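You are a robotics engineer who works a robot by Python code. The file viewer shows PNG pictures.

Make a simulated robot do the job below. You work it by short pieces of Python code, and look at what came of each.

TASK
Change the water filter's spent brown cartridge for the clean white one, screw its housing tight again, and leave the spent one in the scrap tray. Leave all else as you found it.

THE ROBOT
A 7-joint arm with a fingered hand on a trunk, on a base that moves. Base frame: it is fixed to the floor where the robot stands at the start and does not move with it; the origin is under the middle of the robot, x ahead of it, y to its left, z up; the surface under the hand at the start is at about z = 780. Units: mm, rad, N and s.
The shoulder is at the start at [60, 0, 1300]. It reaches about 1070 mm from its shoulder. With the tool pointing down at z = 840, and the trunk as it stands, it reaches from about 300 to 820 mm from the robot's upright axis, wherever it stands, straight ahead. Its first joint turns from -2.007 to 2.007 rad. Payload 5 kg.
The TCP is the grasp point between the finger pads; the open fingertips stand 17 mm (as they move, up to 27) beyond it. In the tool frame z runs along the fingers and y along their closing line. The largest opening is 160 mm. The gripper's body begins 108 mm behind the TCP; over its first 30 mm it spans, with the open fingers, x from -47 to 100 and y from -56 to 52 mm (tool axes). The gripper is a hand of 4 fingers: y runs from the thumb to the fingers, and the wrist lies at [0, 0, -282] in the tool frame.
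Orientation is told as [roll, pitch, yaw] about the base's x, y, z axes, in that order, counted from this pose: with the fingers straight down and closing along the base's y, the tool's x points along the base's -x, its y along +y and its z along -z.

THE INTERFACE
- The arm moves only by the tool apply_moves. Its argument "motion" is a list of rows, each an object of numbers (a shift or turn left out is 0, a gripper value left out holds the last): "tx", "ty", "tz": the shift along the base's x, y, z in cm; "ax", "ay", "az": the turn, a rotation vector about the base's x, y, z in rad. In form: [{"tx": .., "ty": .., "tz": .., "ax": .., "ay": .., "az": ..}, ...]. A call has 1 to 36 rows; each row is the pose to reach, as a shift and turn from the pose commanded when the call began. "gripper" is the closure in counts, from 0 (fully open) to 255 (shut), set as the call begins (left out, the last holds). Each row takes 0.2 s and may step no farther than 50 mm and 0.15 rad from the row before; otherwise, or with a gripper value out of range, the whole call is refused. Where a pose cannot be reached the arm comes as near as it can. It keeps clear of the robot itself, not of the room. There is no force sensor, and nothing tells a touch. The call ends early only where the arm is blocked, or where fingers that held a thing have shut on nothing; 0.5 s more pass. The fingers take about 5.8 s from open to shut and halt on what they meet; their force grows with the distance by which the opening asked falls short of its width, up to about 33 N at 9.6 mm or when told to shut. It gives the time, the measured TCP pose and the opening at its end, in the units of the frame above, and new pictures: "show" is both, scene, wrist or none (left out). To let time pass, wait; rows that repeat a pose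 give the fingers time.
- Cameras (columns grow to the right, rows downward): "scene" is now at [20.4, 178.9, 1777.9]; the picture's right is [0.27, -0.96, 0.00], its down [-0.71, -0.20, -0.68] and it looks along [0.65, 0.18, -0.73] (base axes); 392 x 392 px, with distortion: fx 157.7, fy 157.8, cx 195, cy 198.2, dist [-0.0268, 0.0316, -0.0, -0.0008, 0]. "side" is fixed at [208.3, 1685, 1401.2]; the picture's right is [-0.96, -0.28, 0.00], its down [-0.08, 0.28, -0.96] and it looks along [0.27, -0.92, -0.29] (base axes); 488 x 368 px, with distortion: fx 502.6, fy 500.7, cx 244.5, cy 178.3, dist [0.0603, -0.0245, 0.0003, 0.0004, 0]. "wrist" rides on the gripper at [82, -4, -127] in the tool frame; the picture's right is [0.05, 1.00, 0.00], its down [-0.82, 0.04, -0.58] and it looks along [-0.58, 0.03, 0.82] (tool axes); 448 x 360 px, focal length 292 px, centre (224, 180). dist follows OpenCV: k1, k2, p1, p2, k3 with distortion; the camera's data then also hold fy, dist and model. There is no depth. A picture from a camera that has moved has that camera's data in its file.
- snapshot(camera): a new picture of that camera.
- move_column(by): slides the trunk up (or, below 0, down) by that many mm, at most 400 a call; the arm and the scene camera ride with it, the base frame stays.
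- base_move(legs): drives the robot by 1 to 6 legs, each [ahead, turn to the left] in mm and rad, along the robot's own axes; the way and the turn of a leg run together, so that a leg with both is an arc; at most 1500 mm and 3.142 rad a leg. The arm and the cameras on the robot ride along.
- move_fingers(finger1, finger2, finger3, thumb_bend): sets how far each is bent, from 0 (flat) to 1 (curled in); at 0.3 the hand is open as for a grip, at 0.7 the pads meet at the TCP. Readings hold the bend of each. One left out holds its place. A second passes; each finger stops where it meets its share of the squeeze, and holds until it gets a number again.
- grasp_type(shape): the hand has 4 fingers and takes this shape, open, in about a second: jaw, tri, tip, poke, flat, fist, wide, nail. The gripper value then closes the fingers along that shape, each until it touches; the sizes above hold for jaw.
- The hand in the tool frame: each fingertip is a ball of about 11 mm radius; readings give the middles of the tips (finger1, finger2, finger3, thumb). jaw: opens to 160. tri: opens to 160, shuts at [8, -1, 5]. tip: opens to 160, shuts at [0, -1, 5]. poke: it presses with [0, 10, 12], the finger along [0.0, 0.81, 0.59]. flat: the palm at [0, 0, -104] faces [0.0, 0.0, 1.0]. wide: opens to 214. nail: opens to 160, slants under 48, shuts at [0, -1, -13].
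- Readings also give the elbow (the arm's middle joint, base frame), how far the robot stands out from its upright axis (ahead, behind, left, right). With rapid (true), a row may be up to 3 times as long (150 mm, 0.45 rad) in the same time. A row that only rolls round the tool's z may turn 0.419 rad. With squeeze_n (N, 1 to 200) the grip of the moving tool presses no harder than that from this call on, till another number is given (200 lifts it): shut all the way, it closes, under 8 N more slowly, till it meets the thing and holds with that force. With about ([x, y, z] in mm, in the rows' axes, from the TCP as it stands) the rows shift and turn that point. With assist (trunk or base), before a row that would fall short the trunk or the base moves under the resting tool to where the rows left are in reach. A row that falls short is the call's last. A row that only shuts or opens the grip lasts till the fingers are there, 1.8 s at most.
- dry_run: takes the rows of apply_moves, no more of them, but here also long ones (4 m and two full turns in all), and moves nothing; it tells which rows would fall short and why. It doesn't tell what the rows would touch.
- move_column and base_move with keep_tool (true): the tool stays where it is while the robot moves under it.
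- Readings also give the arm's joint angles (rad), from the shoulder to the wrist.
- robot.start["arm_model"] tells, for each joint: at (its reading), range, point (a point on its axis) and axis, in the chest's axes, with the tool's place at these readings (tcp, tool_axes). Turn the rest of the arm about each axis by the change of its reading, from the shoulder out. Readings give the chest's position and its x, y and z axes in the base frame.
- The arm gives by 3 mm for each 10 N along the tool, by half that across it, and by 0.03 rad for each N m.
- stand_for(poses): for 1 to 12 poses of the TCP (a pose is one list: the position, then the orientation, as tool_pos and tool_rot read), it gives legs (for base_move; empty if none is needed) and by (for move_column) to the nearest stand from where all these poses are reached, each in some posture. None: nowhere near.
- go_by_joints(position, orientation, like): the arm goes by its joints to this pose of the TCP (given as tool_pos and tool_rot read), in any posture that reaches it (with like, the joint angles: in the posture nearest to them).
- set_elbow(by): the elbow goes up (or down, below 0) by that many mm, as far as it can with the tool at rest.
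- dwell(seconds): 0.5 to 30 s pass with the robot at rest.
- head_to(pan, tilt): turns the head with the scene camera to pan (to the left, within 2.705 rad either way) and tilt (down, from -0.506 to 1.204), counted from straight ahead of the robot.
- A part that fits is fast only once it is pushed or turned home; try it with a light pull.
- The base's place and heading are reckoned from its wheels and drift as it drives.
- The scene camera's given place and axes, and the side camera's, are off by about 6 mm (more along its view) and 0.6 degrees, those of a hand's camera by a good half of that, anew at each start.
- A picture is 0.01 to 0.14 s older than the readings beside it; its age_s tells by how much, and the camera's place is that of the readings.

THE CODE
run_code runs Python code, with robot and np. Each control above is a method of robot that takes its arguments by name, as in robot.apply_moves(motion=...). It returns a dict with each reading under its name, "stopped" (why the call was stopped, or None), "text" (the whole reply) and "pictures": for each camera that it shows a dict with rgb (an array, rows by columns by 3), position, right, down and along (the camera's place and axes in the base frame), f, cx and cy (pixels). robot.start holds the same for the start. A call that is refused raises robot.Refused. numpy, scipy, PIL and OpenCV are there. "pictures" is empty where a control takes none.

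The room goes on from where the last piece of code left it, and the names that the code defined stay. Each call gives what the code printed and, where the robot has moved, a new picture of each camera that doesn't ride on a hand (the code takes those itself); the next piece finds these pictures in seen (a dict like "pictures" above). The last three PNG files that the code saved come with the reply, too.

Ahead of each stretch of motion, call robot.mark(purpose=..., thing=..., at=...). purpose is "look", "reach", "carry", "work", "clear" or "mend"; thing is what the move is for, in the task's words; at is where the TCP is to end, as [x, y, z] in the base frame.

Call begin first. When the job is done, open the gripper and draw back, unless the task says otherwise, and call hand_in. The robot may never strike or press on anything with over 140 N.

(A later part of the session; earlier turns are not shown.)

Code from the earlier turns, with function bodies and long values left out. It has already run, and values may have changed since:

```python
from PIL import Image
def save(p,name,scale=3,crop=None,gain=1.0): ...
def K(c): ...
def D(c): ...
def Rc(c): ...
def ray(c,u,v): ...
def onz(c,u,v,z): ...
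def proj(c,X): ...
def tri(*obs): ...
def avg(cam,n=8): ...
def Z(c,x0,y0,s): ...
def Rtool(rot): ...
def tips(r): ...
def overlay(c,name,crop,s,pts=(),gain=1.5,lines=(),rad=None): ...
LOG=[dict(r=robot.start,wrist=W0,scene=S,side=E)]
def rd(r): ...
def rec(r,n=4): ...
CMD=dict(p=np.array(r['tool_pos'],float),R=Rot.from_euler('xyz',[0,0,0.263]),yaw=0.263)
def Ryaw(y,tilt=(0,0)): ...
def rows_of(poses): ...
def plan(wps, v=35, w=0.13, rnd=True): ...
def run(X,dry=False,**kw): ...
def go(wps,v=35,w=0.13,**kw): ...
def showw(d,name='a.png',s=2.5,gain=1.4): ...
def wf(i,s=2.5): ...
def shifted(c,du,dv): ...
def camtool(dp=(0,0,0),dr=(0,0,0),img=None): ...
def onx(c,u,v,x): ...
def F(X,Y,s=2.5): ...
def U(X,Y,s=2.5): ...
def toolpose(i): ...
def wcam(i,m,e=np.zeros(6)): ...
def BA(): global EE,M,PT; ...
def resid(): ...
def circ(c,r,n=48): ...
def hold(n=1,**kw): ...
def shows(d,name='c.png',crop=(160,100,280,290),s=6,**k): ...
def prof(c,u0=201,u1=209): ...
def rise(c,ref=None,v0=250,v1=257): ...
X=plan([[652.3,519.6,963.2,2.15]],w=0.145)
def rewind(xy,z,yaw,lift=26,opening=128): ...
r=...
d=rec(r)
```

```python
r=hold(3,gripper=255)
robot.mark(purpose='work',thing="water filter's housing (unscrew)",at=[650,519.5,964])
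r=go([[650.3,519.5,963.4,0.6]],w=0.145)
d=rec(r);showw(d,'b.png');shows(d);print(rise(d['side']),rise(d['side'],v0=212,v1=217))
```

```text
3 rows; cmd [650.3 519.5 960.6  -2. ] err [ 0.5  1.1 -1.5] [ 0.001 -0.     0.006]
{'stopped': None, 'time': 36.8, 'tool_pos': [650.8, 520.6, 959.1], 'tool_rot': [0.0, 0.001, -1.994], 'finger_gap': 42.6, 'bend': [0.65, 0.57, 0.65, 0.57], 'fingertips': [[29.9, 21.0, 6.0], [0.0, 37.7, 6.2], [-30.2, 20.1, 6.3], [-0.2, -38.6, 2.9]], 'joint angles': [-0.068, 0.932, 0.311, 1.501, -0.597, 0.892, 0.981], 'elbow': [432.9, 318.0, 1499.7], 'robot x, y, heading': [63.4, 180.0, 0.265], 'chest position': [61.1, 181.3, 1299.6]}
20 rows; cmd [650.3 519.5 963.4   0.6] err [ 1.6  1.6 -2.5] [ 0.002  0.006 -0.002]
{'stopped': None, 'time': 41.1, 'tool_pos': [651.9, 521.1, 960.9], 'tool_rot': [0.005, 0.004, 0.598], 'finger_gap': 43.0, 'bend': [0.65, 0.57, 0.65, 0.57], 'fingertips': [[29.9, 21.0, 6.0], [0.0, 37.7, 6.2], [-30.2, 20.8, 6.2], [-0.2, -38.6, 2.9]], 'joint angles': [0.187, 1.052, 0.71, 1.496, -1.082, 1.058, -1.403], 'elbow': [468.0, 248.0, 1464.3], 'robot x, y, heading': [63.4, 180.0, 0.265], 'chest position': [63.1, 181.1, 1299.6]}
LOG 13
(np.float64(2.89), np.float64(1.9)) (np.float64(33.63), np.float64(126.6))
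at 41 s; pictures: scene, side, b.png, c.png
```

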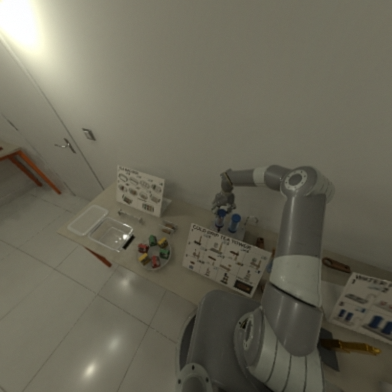

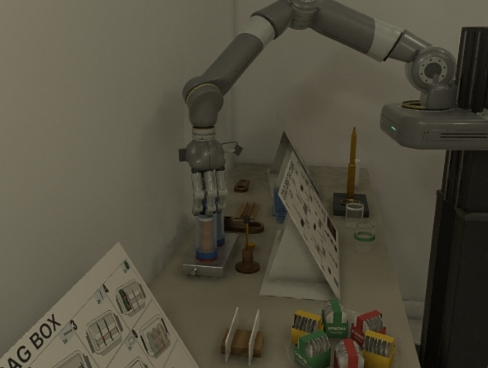

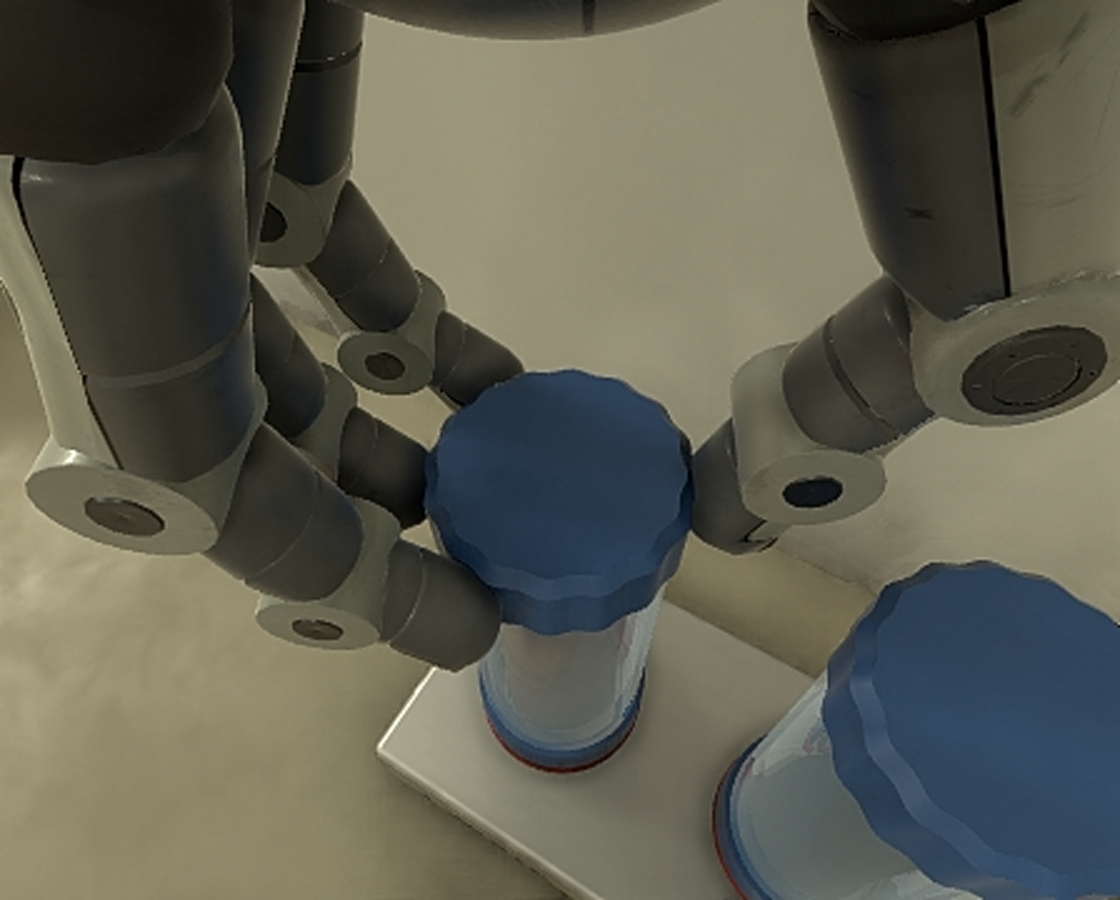

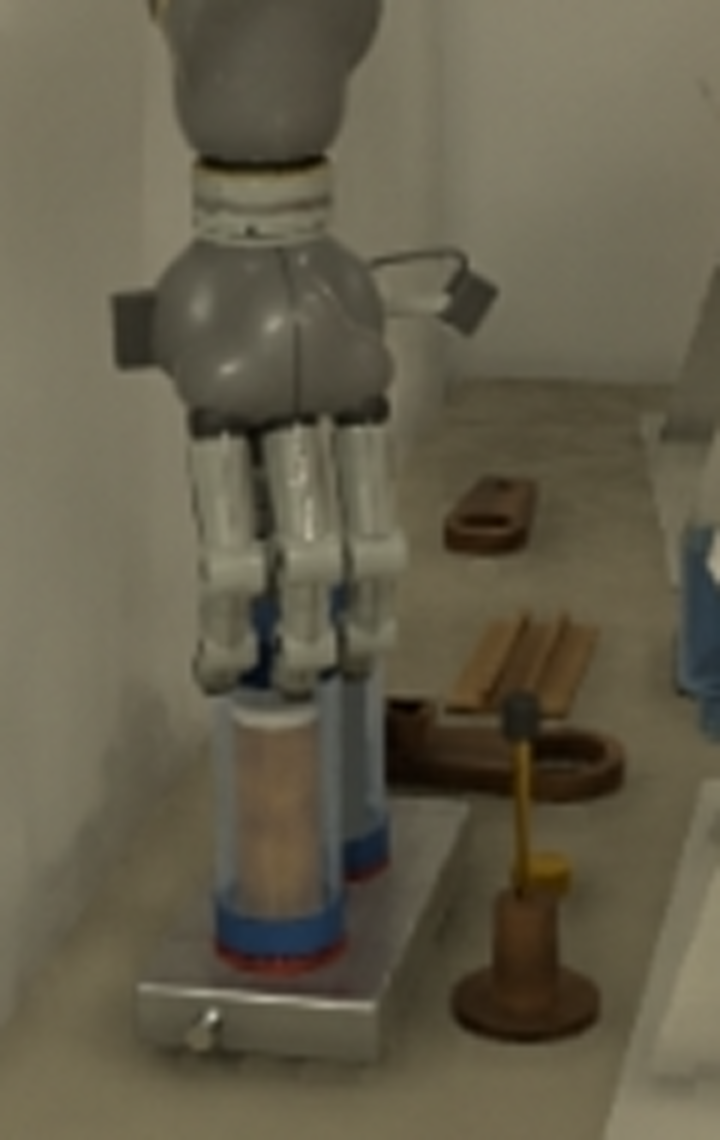

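```python
r=go([[650.3,519.5,965.6,2.15]],w=0.145)
d=rec(r);showw(d,'b.png');shows(d);print(rise(d['side']),rise(d['side'],v0=212,v1=217))
```

```text
13 rows; cmd [650.3  519.5  965.6    2.15] err [ 0.9  2.1 -3. ] [-0.005  0.002  0.001]
{'stopped': None, 'time': 43.9, 'tool_pos': [651.2, 521.6, 962.6], 'tool_rot': [0.004, 0.003, 2.151], 'finger_gap': 41.7, 'bend': [0.65, 0.57, 0.65, 0.57], 'fingertips': [[30.7, 21.2, 7.0], [0.0, 37.7, 6.2], [-30.1, 21.4, 6.1], [-0.2, -38.6, 2.9]], 'joint angles': [0.267, 1.122, 0.857, 1.497, -1.276, 1.155, -2.899], 'elbow': [481.9, 224.3, 1444.8], 'robot x, y, heading': [63.5, 180.0, 0.265], 'chest position': [62.9, 181.5, 1299.6]}
LOG 14
(np.float64(3.78), np.float64(1.8)) (np.float64(4.54), np.float64(1.0))
at 44 s; pictures: scene, side, b.png, c.png
```

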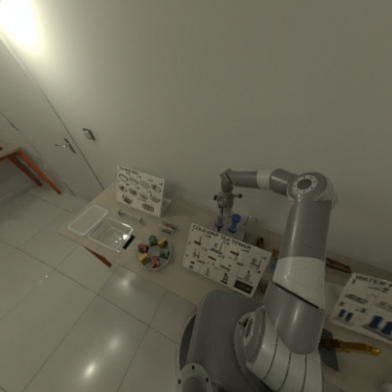

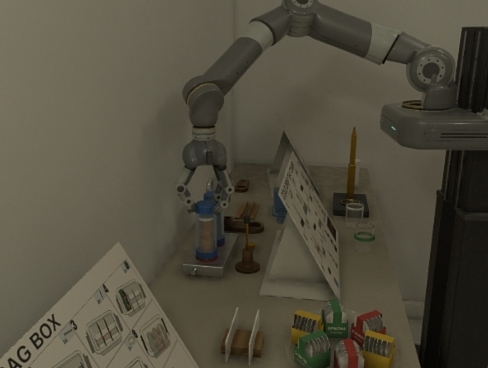

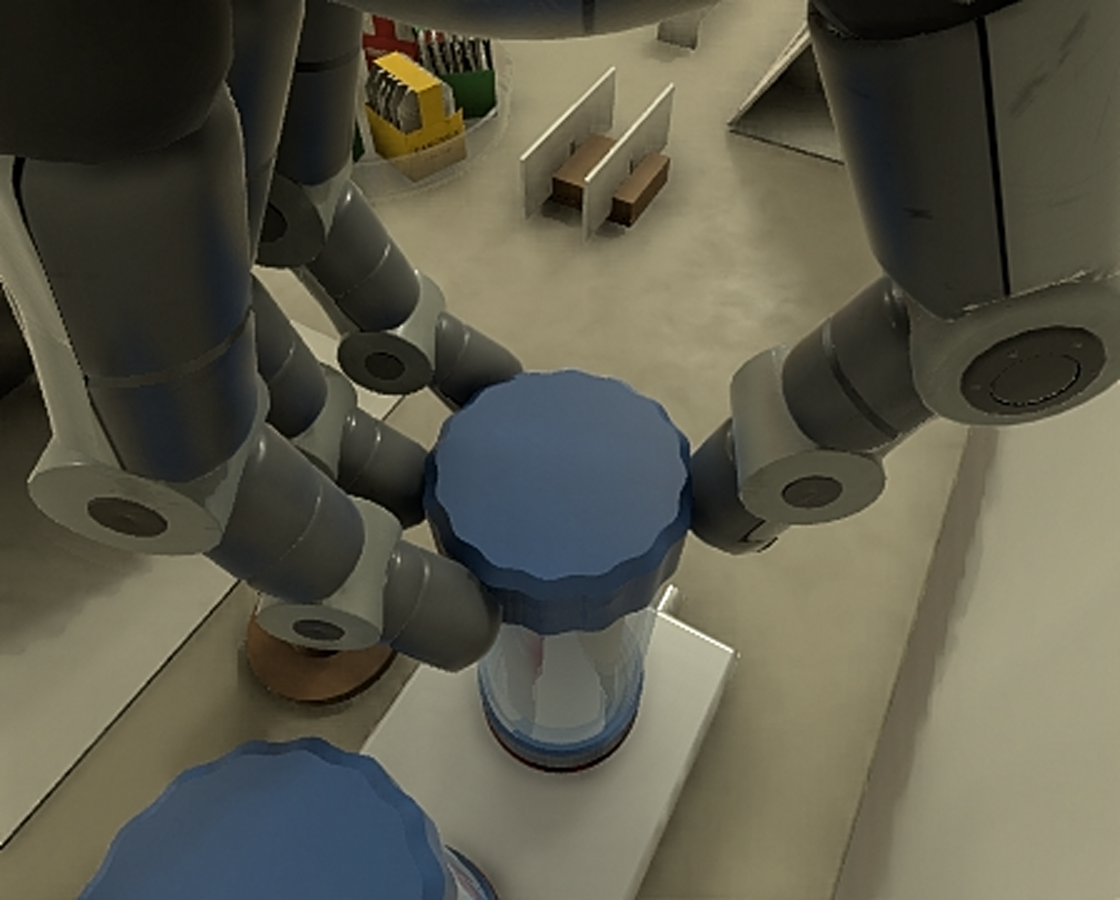

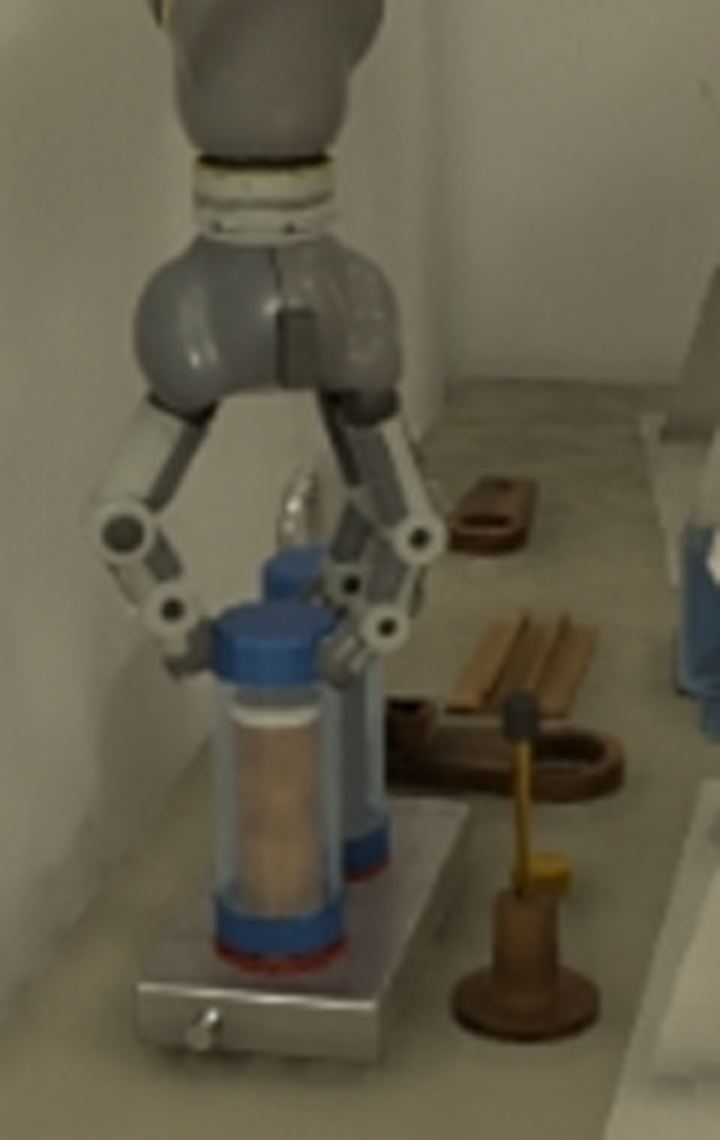

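```python
robot.mark(purpose='reach',thing="water filter's housing (new grip for the next stroke)",at=[650.3,519.5,962.6])
r=run(np.array([[650.3,519.5,963,2.15]]))
r=hold(1,gripper=128)
if r['finger_gap']>70:
    r=rewind([650.3,519.5],962.6,-2.0)
    d=rec(r);showw(d,'a.png');print(rise(d['side']),rise(d['side'],v0=212,v1=217))
    r=hold(3,gripper=255)
    if r['finger_gap']<46:
        robot.mark(purpose='work',thing="water filter's housing (unscrew)",at=[650.3,519.5,967])
        r=go([[650.3,519.5,966.5,-0.5]],w=0.145)
        d=rec(r);showw(d,'b.png');shows(d);print(rise(d['side']),rise(d['side'],v0=212,v1=217))
```

```text
1 rows; cmd [650.3  519.5  963.     2.15] err [ 1.1  2.4 -0.8] [-0.005  0.002 -0.004]
{'stopped': None, 'time': 44.3, 'tool_pos': [651.4, 521.9, 962.2], 'tool_rot': [0.004, 0.003, 2.146], 'finger_gap': 41.7, 'bend': [0.65, 0.57, 0.65, 0.57], 'fingertips': [[30.7, 21.2, 7.0], [0.0, 37.7, 6.2], [-30.1, 21.4, 6.1], [-0.2, -38.6, 2.9]], 'joint angles': [0.265, 1.122, 0.857, 1.497, -1.276, 1.154, -2.896], 'elbow': [481.9, 224.3, 1444.8], 'robot x, y, heading': [63.5, 180.0, 0.265], 'chest position': [63.1, 181.4, 1299.7]}
1 rows; cmd [650.3  519.5  963.     2.15] err [0.6 0.6 0.3] [-0.    -0.004 -0.002]
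{'stopped': None, 'time': 45.7, 'tool_pos': [650.9, 520.1, 963.3], 'tool_rot': [-0.003, 0.002, 2.148], 'finger_gap': 80.7, 'bend': [0.5, 0.5, 0.5, 0.5], 'fingertips': [[30.4, 51.4, 5.7], [0.5, 50.6, 7.2], [-30.7, 50.9, 6.3], [0.1, -52.6, 4.3]], 'joint angles': [0.269, 1.119, 0.859, 1.503, -1.276, 1.15, -2.892], 'elbow': [479.4, 227.5, 1443.0], 'robot x, y, heading': [63.4, 180.0, 0.265], 'chest position': [62.7, 180.9, 1299.7]}
16 rows; cmd [650.3 519.5 962.6  -2. ] err [0.  0.2 0.3] [-0.002 -0.    -0.001]
{'stopped': None, 'time': 49.3, 'tool_pos': [650.3, 519.7, 962.9], 'tool_rot': [0.001, -0.002, -2.001], 'finger_gap': 80.6, 'bend': [0.5, 0.5, 0.5, 0.5], 'fingertips': [[30.4, 51.4, 5.7], [0.5, 50.6, 7.2], [-30.7, 50.9, 6.3], [0.1, -52.6, 4.3]], 'joint angles': [-0.063, 0.929, 0.318, 1.503, -0.606, 0.899, 0.988], 'elbow': [429.0, 317.3, 1502.2], 'robot x, y, heading': [63.5, 180.0, 0.265], 'chest position': [62.8, 181.2, 1299.6]}
LOG 15
(np.float64(3.01), np.float64(3.1)) (np.float64(3.78), np.float64(2.7))
3 rows; cmd [650.3 519.5 962.6  -2. ] err [-0.1 -0.2  0. ] [ 0.    -0.002 -0.001]
{'stopped': None, 'time': 52.0, 'tool_pos': [650.2, 519.3, 962.6], 'tool_rot': [0.002, 0.001, -2.001], 'finger_gap': 42.1, 'bend': [0.64, 0.57, 0.65, 0.57], 'fingertips': [[29.8, 22.8, 5.1], [-0.2, 36.1, 6.3], [-29.5, 20.4, 6.6], [-0.1, -38.0, 4.2]], 'joint angles': [-0.065, 0.927, 0.318, 1.504, -0.606, 0.894, 0.991], 'elbow': [429.0, 317.3, 1502.2], 'robot x, y, heading': [63.4, 180.0, 0.265], 'chest position': [62.7, 181.0, 1299.6]}
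12 rows; cmd [650.3 519.5 966.5  -0.5] err [ 0.5 -0.2 -2.4] [ 0.002 -0.001 -0.002]
{'stopped': None, 'time': 54.7, 'tool_pos': [650.8, 519.3, 964.1], 'tool_rot': [0.002, 0.0, -0.502], 'finger_gap': 42.0, 'bend': [0.64, 0.57, 0.65, 0.57], 'fingertips': [[29.8, 22.8, 5.1], [-0.2, 36.1, 6.3], [-29.5, 20.4, 6.6], [-0.1, -38.0, 4.2]], 'joint angles': [0.106, 0.991, 0.576, 1.506, -0.918, 0.979, -0.358], 'elbow': [450.4, 273.2, 1482.3], 'robot x, y, heading': [63.5, 180.0, 0.265], 'chest position': [63.1, 181.8, 1300.4]}
LOG 16
(np.float64(3.95), np.float64(1.8)) (np.float64(35.34), np.float64(110.9))
at 55 s; pictures: scene, side, a.png, b.png, c.png
```

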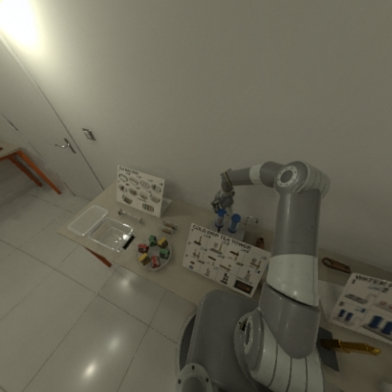

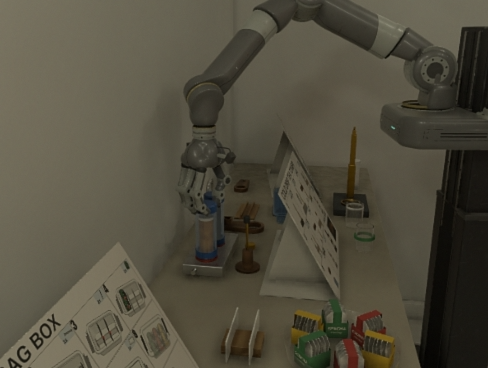

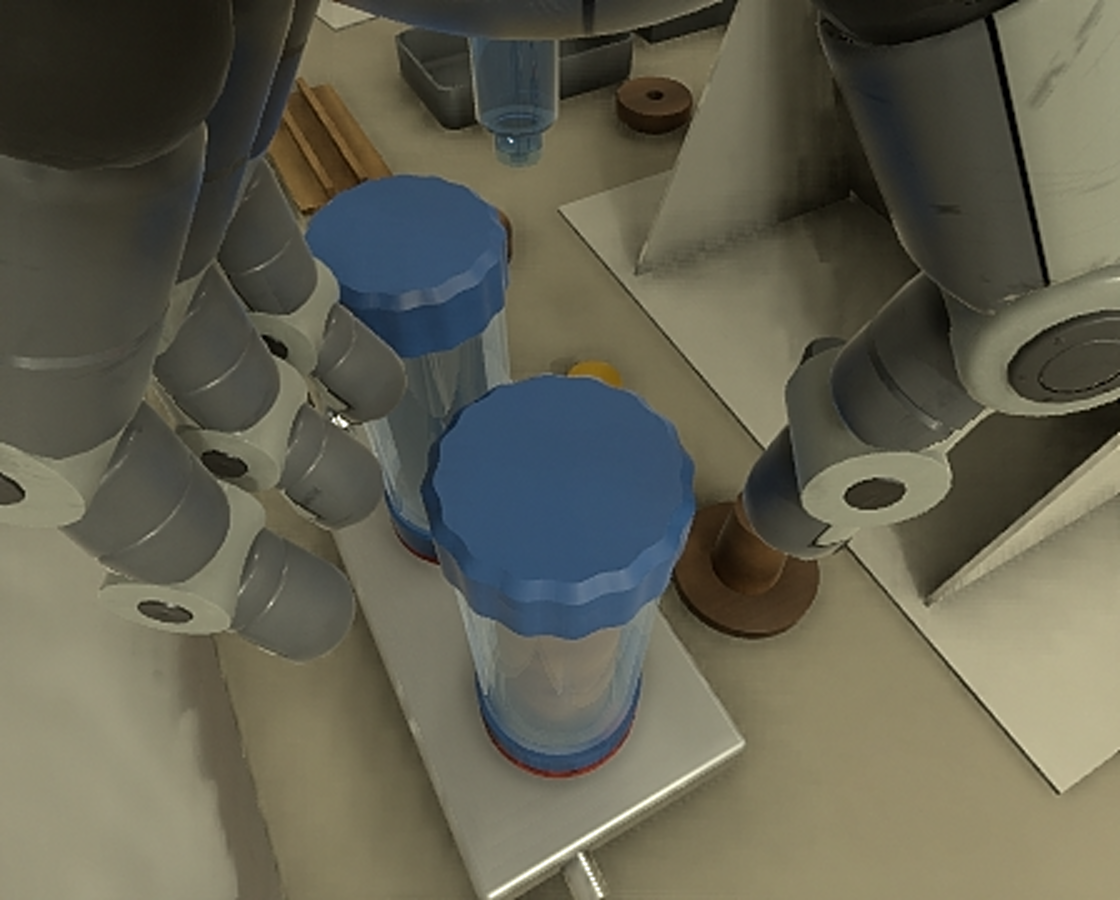

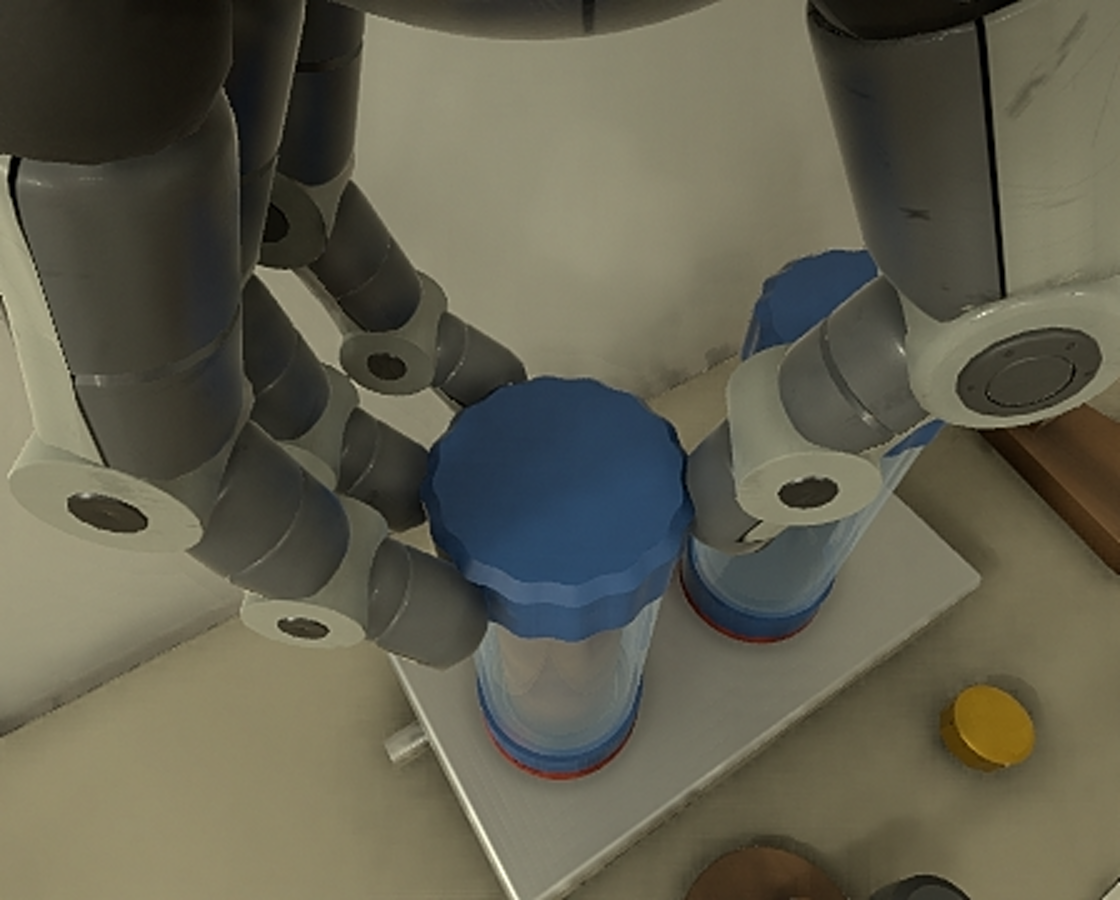

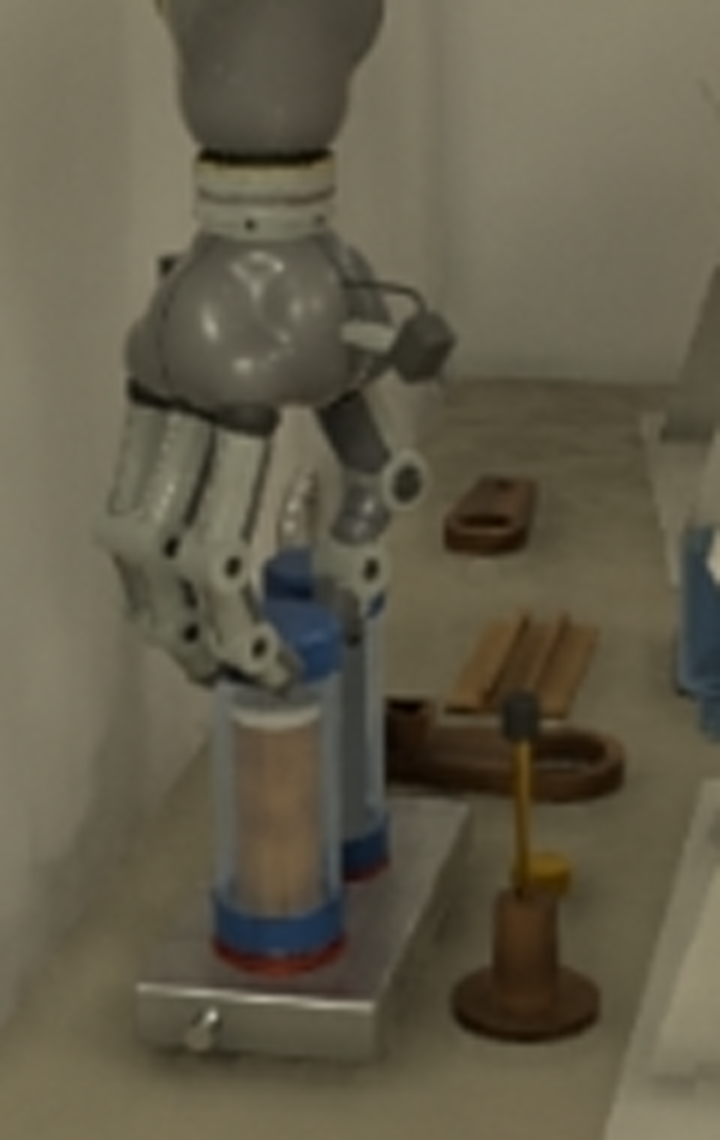

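```python
r=go([[650.3,519.5,967.6,1.0]],w=0.145)
d=rec(r);q=rise(d['side']);print(q,rise(d['side'],v0=212,v1=217))
showw(d,'b.png');shows(d)
print(run(plan([[650.3,519.5,968.3,2.4]]),dry=True)['text'])
```

```text
12 rows; cmd [650.3 519.5 967.6   1. ] err [ 1.3  1.1 -3.3] [-0.001  0.006  0.006]
{'stopped': None, 'time': 57.7, 'tool_pos': [651.6, 520.6, 964.3], 'tool_rot': [0.005, 0.004, 1.006], 'finger_gap': 41.7, 'bend': [0.64, 0.57, 0.65, 0.57], 'fingertips': [[29.8, 22.8, 5.1], [0.2, 36.5, 6.5], [-29.5, 20.4, 6.6], [-0.2, -37.0, 4.3]], 'joint angles': [0.211, 1.065, 0.756, 1.497, -1.134, 1.089, -1.794], 'elbow': [469.8, 242.9, 1463.1], 'robot x, y, heading': [63.4, 180.0, 0.265], 'chest position': [63.1, 181.6, 1299.0]}
LOG 17
(np.float64(4.25), np.float64(1.5)) (np.float64(35.34), np.float64(183.6))
would fall short: row 12, 13 (row 12: joint 7 at its end (1 is at the shoulder); short by 2.0 mm and 0.052 rad; another posture of the arm reaches the last pose; with assist the robot looks for a place from which the rows are in reach)
fingertips at the last pose, as now bent (base frame): [[658.0, 483.0, 962.0], [626.0, 493.0, 961.0], [615.0, 526.0, 962.0], [676.0, 547.0, 964.0]]
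at 58 s; pictures: scene, side, b.png, c.png
```

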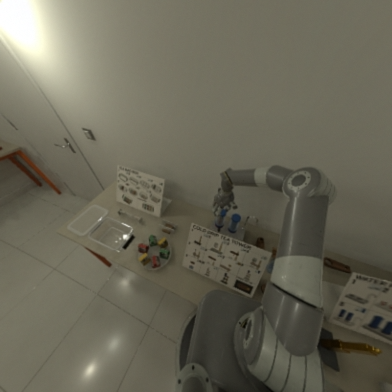

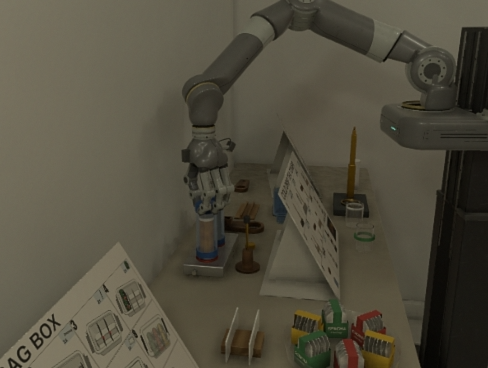

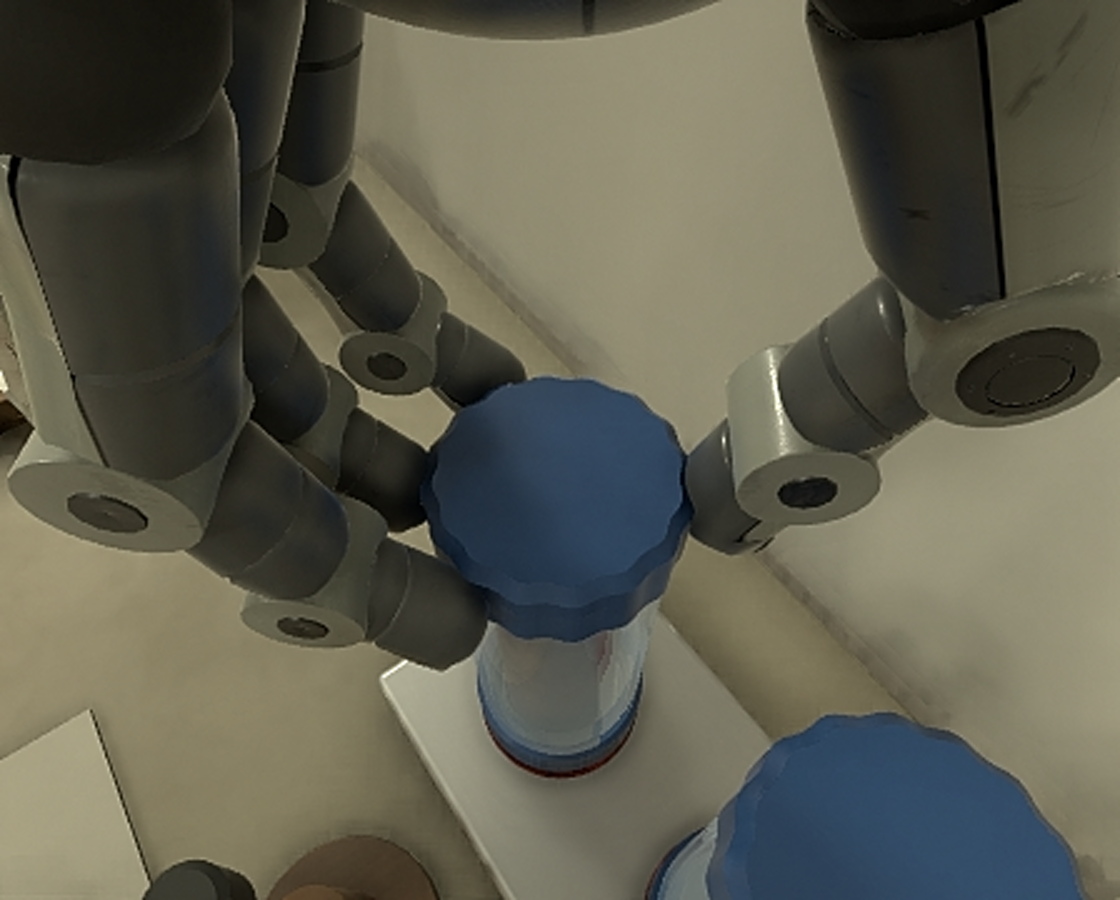

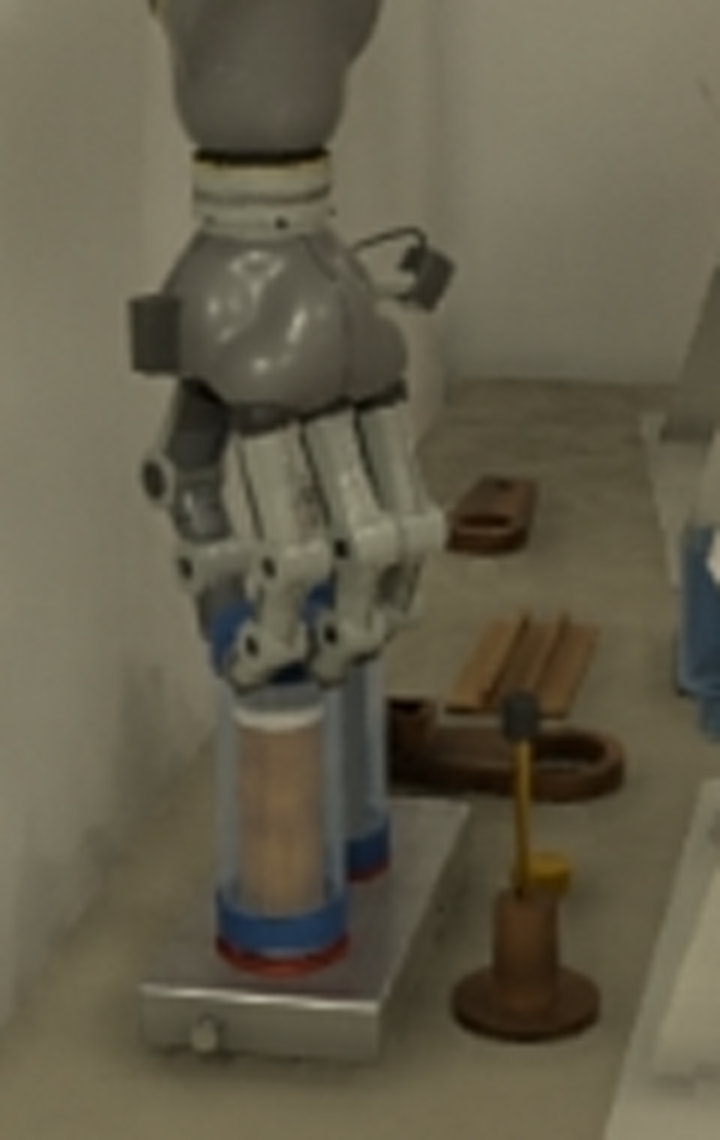

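```python
r=go([[650.3,519.5,968.2,2.26]],w=0.145)
d=rec(r);q=rise(d['side']);print(q,rise(d['side'],v0=212,v1=217))
showw(d,'b.png');shows(d)
Image.fromarray(np.hstack([overlay(LOG[i]['side'],None,(190,235,222,280),10,gain=2) for i in (4,10,15,18)])).save('a.png')
```

```text
11 rows; cmd [650.3  519.5  968.2    2.26] err [ 0.8  1.6 -2.8] [0.001 0.005 0.002]
{'stopped': None, 'time': 60.2, 'tool_pos': [651.1, 521.1, 965.4], 'tool_rot': [0.003, -0.004, 2.262], 'finger_gap': 41.7, 'bend': [0.64, 0.57, 0.65, 0.57], 'fingertips': [[29.8, 22.8, 5.1], [0.2, 36.5, 6.5], [-29.5, 20.4, 6.6], [-0.2, -38.3, 3.8]], 'joint angles': [0.271, 1.117, 0.862, 1.501, -1.271, 1.154, -3.012], 'elbow': [480.1, 224.8, 1445.0], 'robot x, y, heading': [63.4, 180.0, 0.265], 'chest position': [63.0, 181.4, 1299.6]}
LOG 18
(np.float64(5.07), np.float64(4.9)) (np.float64(6.25), np.float64(3.2))
at 60 s; pictures: scene, side, b.png, c.png, a.png
```

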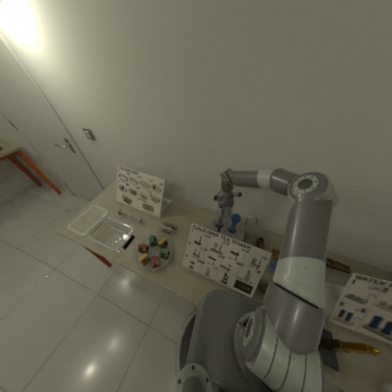

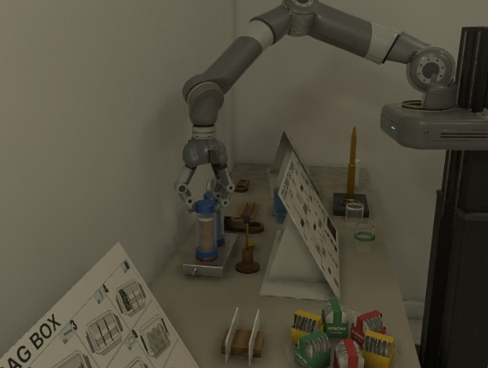

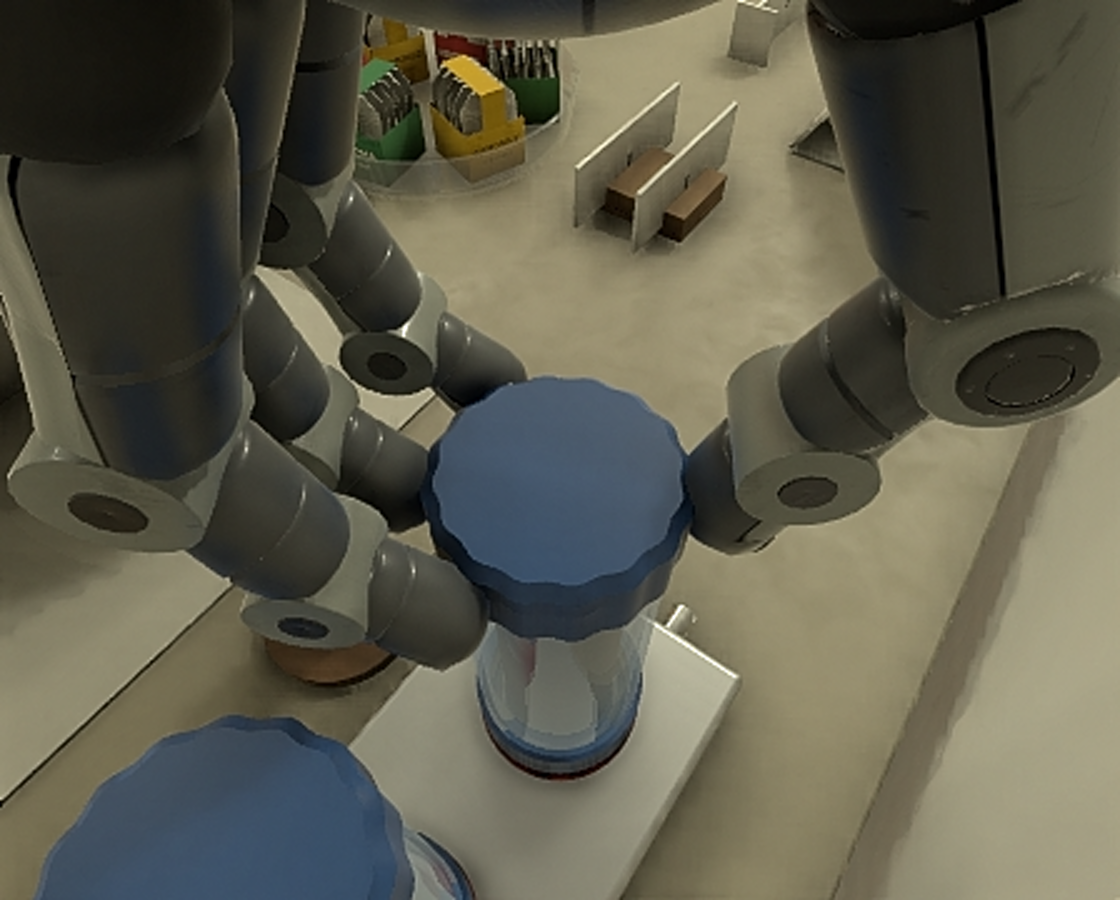

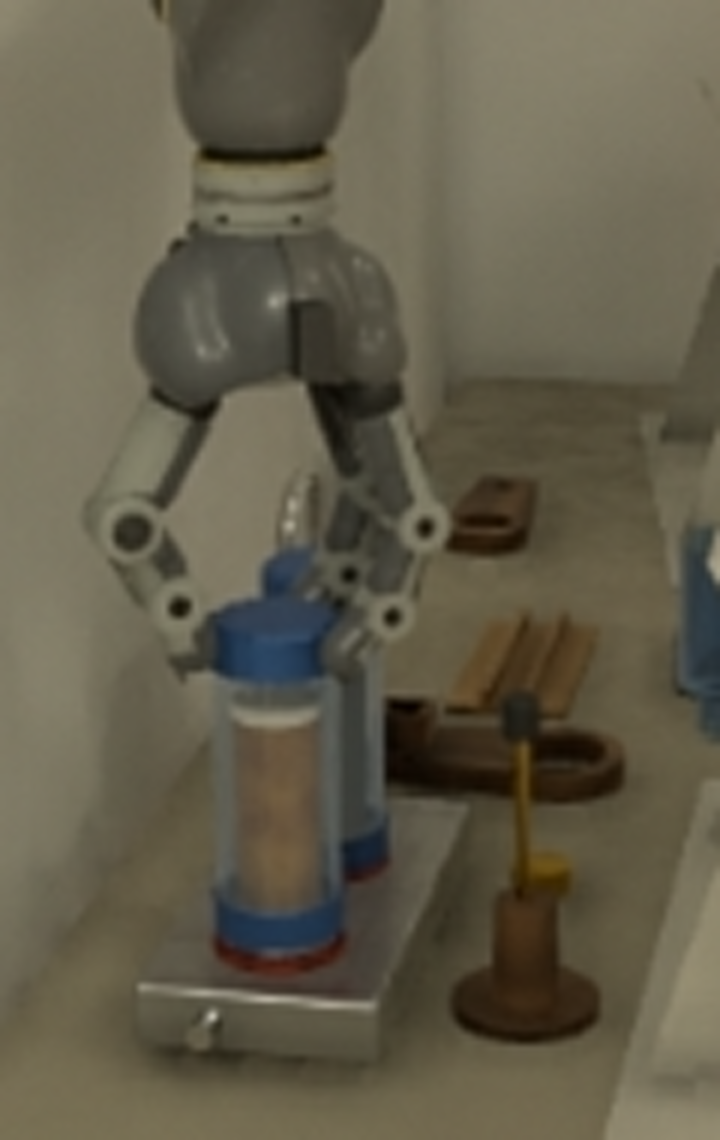

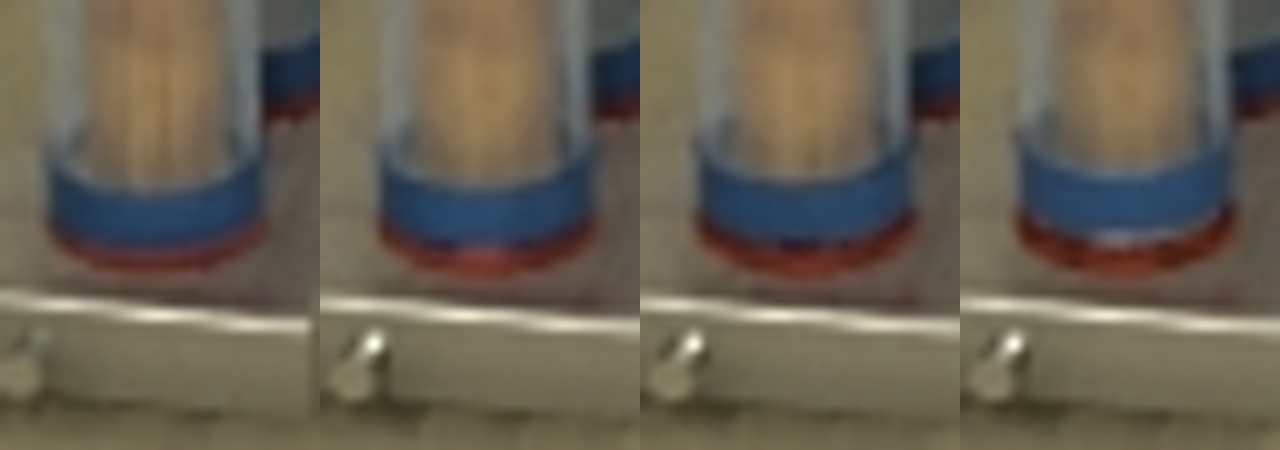

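```python
robot.mark(purpose='reach',thing="water filter's housing (new grip for the next stroke)",at=[650.3,519.5,964.3])
r=run(np.array([[650.3,519.5,965,2.26]]))
r=hold(1,gripper=128)
if r['finger_gap']>70:
    r=rewind([650.3,519.5],964.2,-2.0)
    d=rec(r);showw(d,'a.png');print(rise(d['side']),rise(d['side'],v0=212,v1=217))
    r=hold(3,gripper=255)
    if r['finger_gap']<46:
        robot.mark(purpose='work',thing="water filter's housing (unscrew)",at=[650.3,519.5,968])
        r=go([[650.3,519.5,967.9,-1.25]],w=0.145)
        d=rec(r);showw(d,'b.png');shows(d);print(rise(d['side']),rise(d['side'],v0=212,v1=217))
```

```text
1 rows; cmd [650.3  519.5  965.     2.26] err [ 0.2  3.1 -0.4] [0.002 0.004 0.005]
{'stopped': None, 'time': 60.8, 'tool_pos': [650.5, 522.6, 964.6], 'tool_rot': [0.002, -0.004, 2.265], 'finger_gap': 41.6, 'bend': [0.64, 0.57, 0.65, 0.57], 'fingertips': [[29.8, 22.8, 5.1], [0.6, 37.0, 6.6], [-29.5, 20.4, 6.6], [-0.2, -38.3, 3.8]], 'joint angles': [0.267, 1.121, 0.86, 1.496, -1.269, 1.159, -3.021], 'elbow': [477.8, 225.1, 1443.5], 'robot x, y, heading': [63.5, 180.0, 0.265], 'chest position': [62.9, 181.3, 1299.7]}
1 rows; cmd [650.3  519.5  965.     2.26] err [ 0.2  2.  -0.6] [0.005 0.004 0.002]
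{'stopped': None, 'time': 62.4, 'tool_pos': [650.5, 521.5, 964.4], 'tool_rot': [0.0, -0.006, 2.262], 'finger_gap': 80.2, 'bend': [0.5, 0.5, 0.5, 0.5], 'fingertips': [[30.0, 50.5, 6.1], [-0.2, 51.0, 6.6], [-30.0, 50.8, 6.2], [0.7, -52.9, 3.2]], 'joint angles': [0.267, 1.119, 0.86, 1.499, -1.271, 1.154, -3.012], 'elbow': [477.8, 225.1, 1443.5], 'robot x, y, heading': [63.5, 180.0, 0.265], 'chest position': [61.0, 181.7, 1299.6]}
16 rows; cmd [650.3 519.5 964.2  -2. ] err [-0.1 -0.5 -1. ] [-0.    -0.001  0.001]
{'stopped': None, 'time': 66.6, 'tool_pos': [650.2, 519.0, 963.2], 'tool_rot': [0.001, 0.0, -1.999], 'finger_gap': 80.1, 'bend': [0.5, 0.5, 0.5, 0.5], 'fingertips': [[30.0, 50.5, 6.1], [-0.2, 51.0, 6.6], [-29.4, 50.5, 6.7], [0.7, -52.9, 3.2]], 'joint angles': [-0.065, 0.927, 0.318, 1.501, -0.602, 0.902, 0.981], 'elbow': [430.4, 317.2, 1502.0], 'robot x, y, heading': [63.4, 180.0, 0.265], 'chest position': [61.0, 181.7, 1299.1]}
LOG 19
(np.float64(4.48), np.float64(2.5)) (np.float64(5.61), np.float64(1.6))
3 rows; cmd [650.3 519.5 964.2  -2. ] err [ 0.4  0.5 -0.4] [-0.001 -0.003  0.001]
{'stopped': None, 'time': 70.0, 'tool_pos': [650.7, 520.0, 963.8], 'tool_rot': [0.003, 0.0, -1.999], 'finger_gap': 42.0, 'bend': [0.64, 0.57, 0.66, 0.57], 'fingertips': [[29.8, 23.6, 6.5], [-0.5, 35.9, 5.6], [-30.0, 18.7, 6.0], [-0.2, -38.3, 4.2]], 'joint angles': [-0.066, 0.927, 0.314, 1.503, -0.604, 0.899, 0.986], 'elbow': [428.9, 317.2, 1499.3], 'robot x, y, heading': [63.4, 180.0, 0.265], 'chest position': [61.0, 181.8, 1299.1]}
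7 rows; cmd [650.3  519.5  967.9   -1.25] err [ 1.4  0.1 -4.1] [ 0.001 -0.005 -0.002]
{'stopped': None, 'time': 71.9, 'tool_pos': [651.7, 519.6, 963.8], 'tool_rot': [0.005, -0.001, -1.252], 'finger_gap': 41.8, 'bend': [0.64, 0.57, 0.66, 0.57], 'fingertips': [[29.8, 23.6, 6.5], [-0.4, 36.7, 6.2], [-30.1, 20.4, 6.7], [-0.2, -38.3, 4.2]], 'joint angles': [0.035, 0.955, 0.464, 1.51, -0.784, 0.93, 0.339], 'elbow': [440.9, 290.4, 1496.8], 'robot x, y, heading': [63.5, 180.0, 0.265], 'chest position': [63.0, 182.3, 1301.1]}
LOG 20
(np.float64(5.07), np.float64(5.8)) (np.float64(6.61), np.float64(9.4))
at 72 s; pictures: scene, side, a.png, b.png, c.png
```

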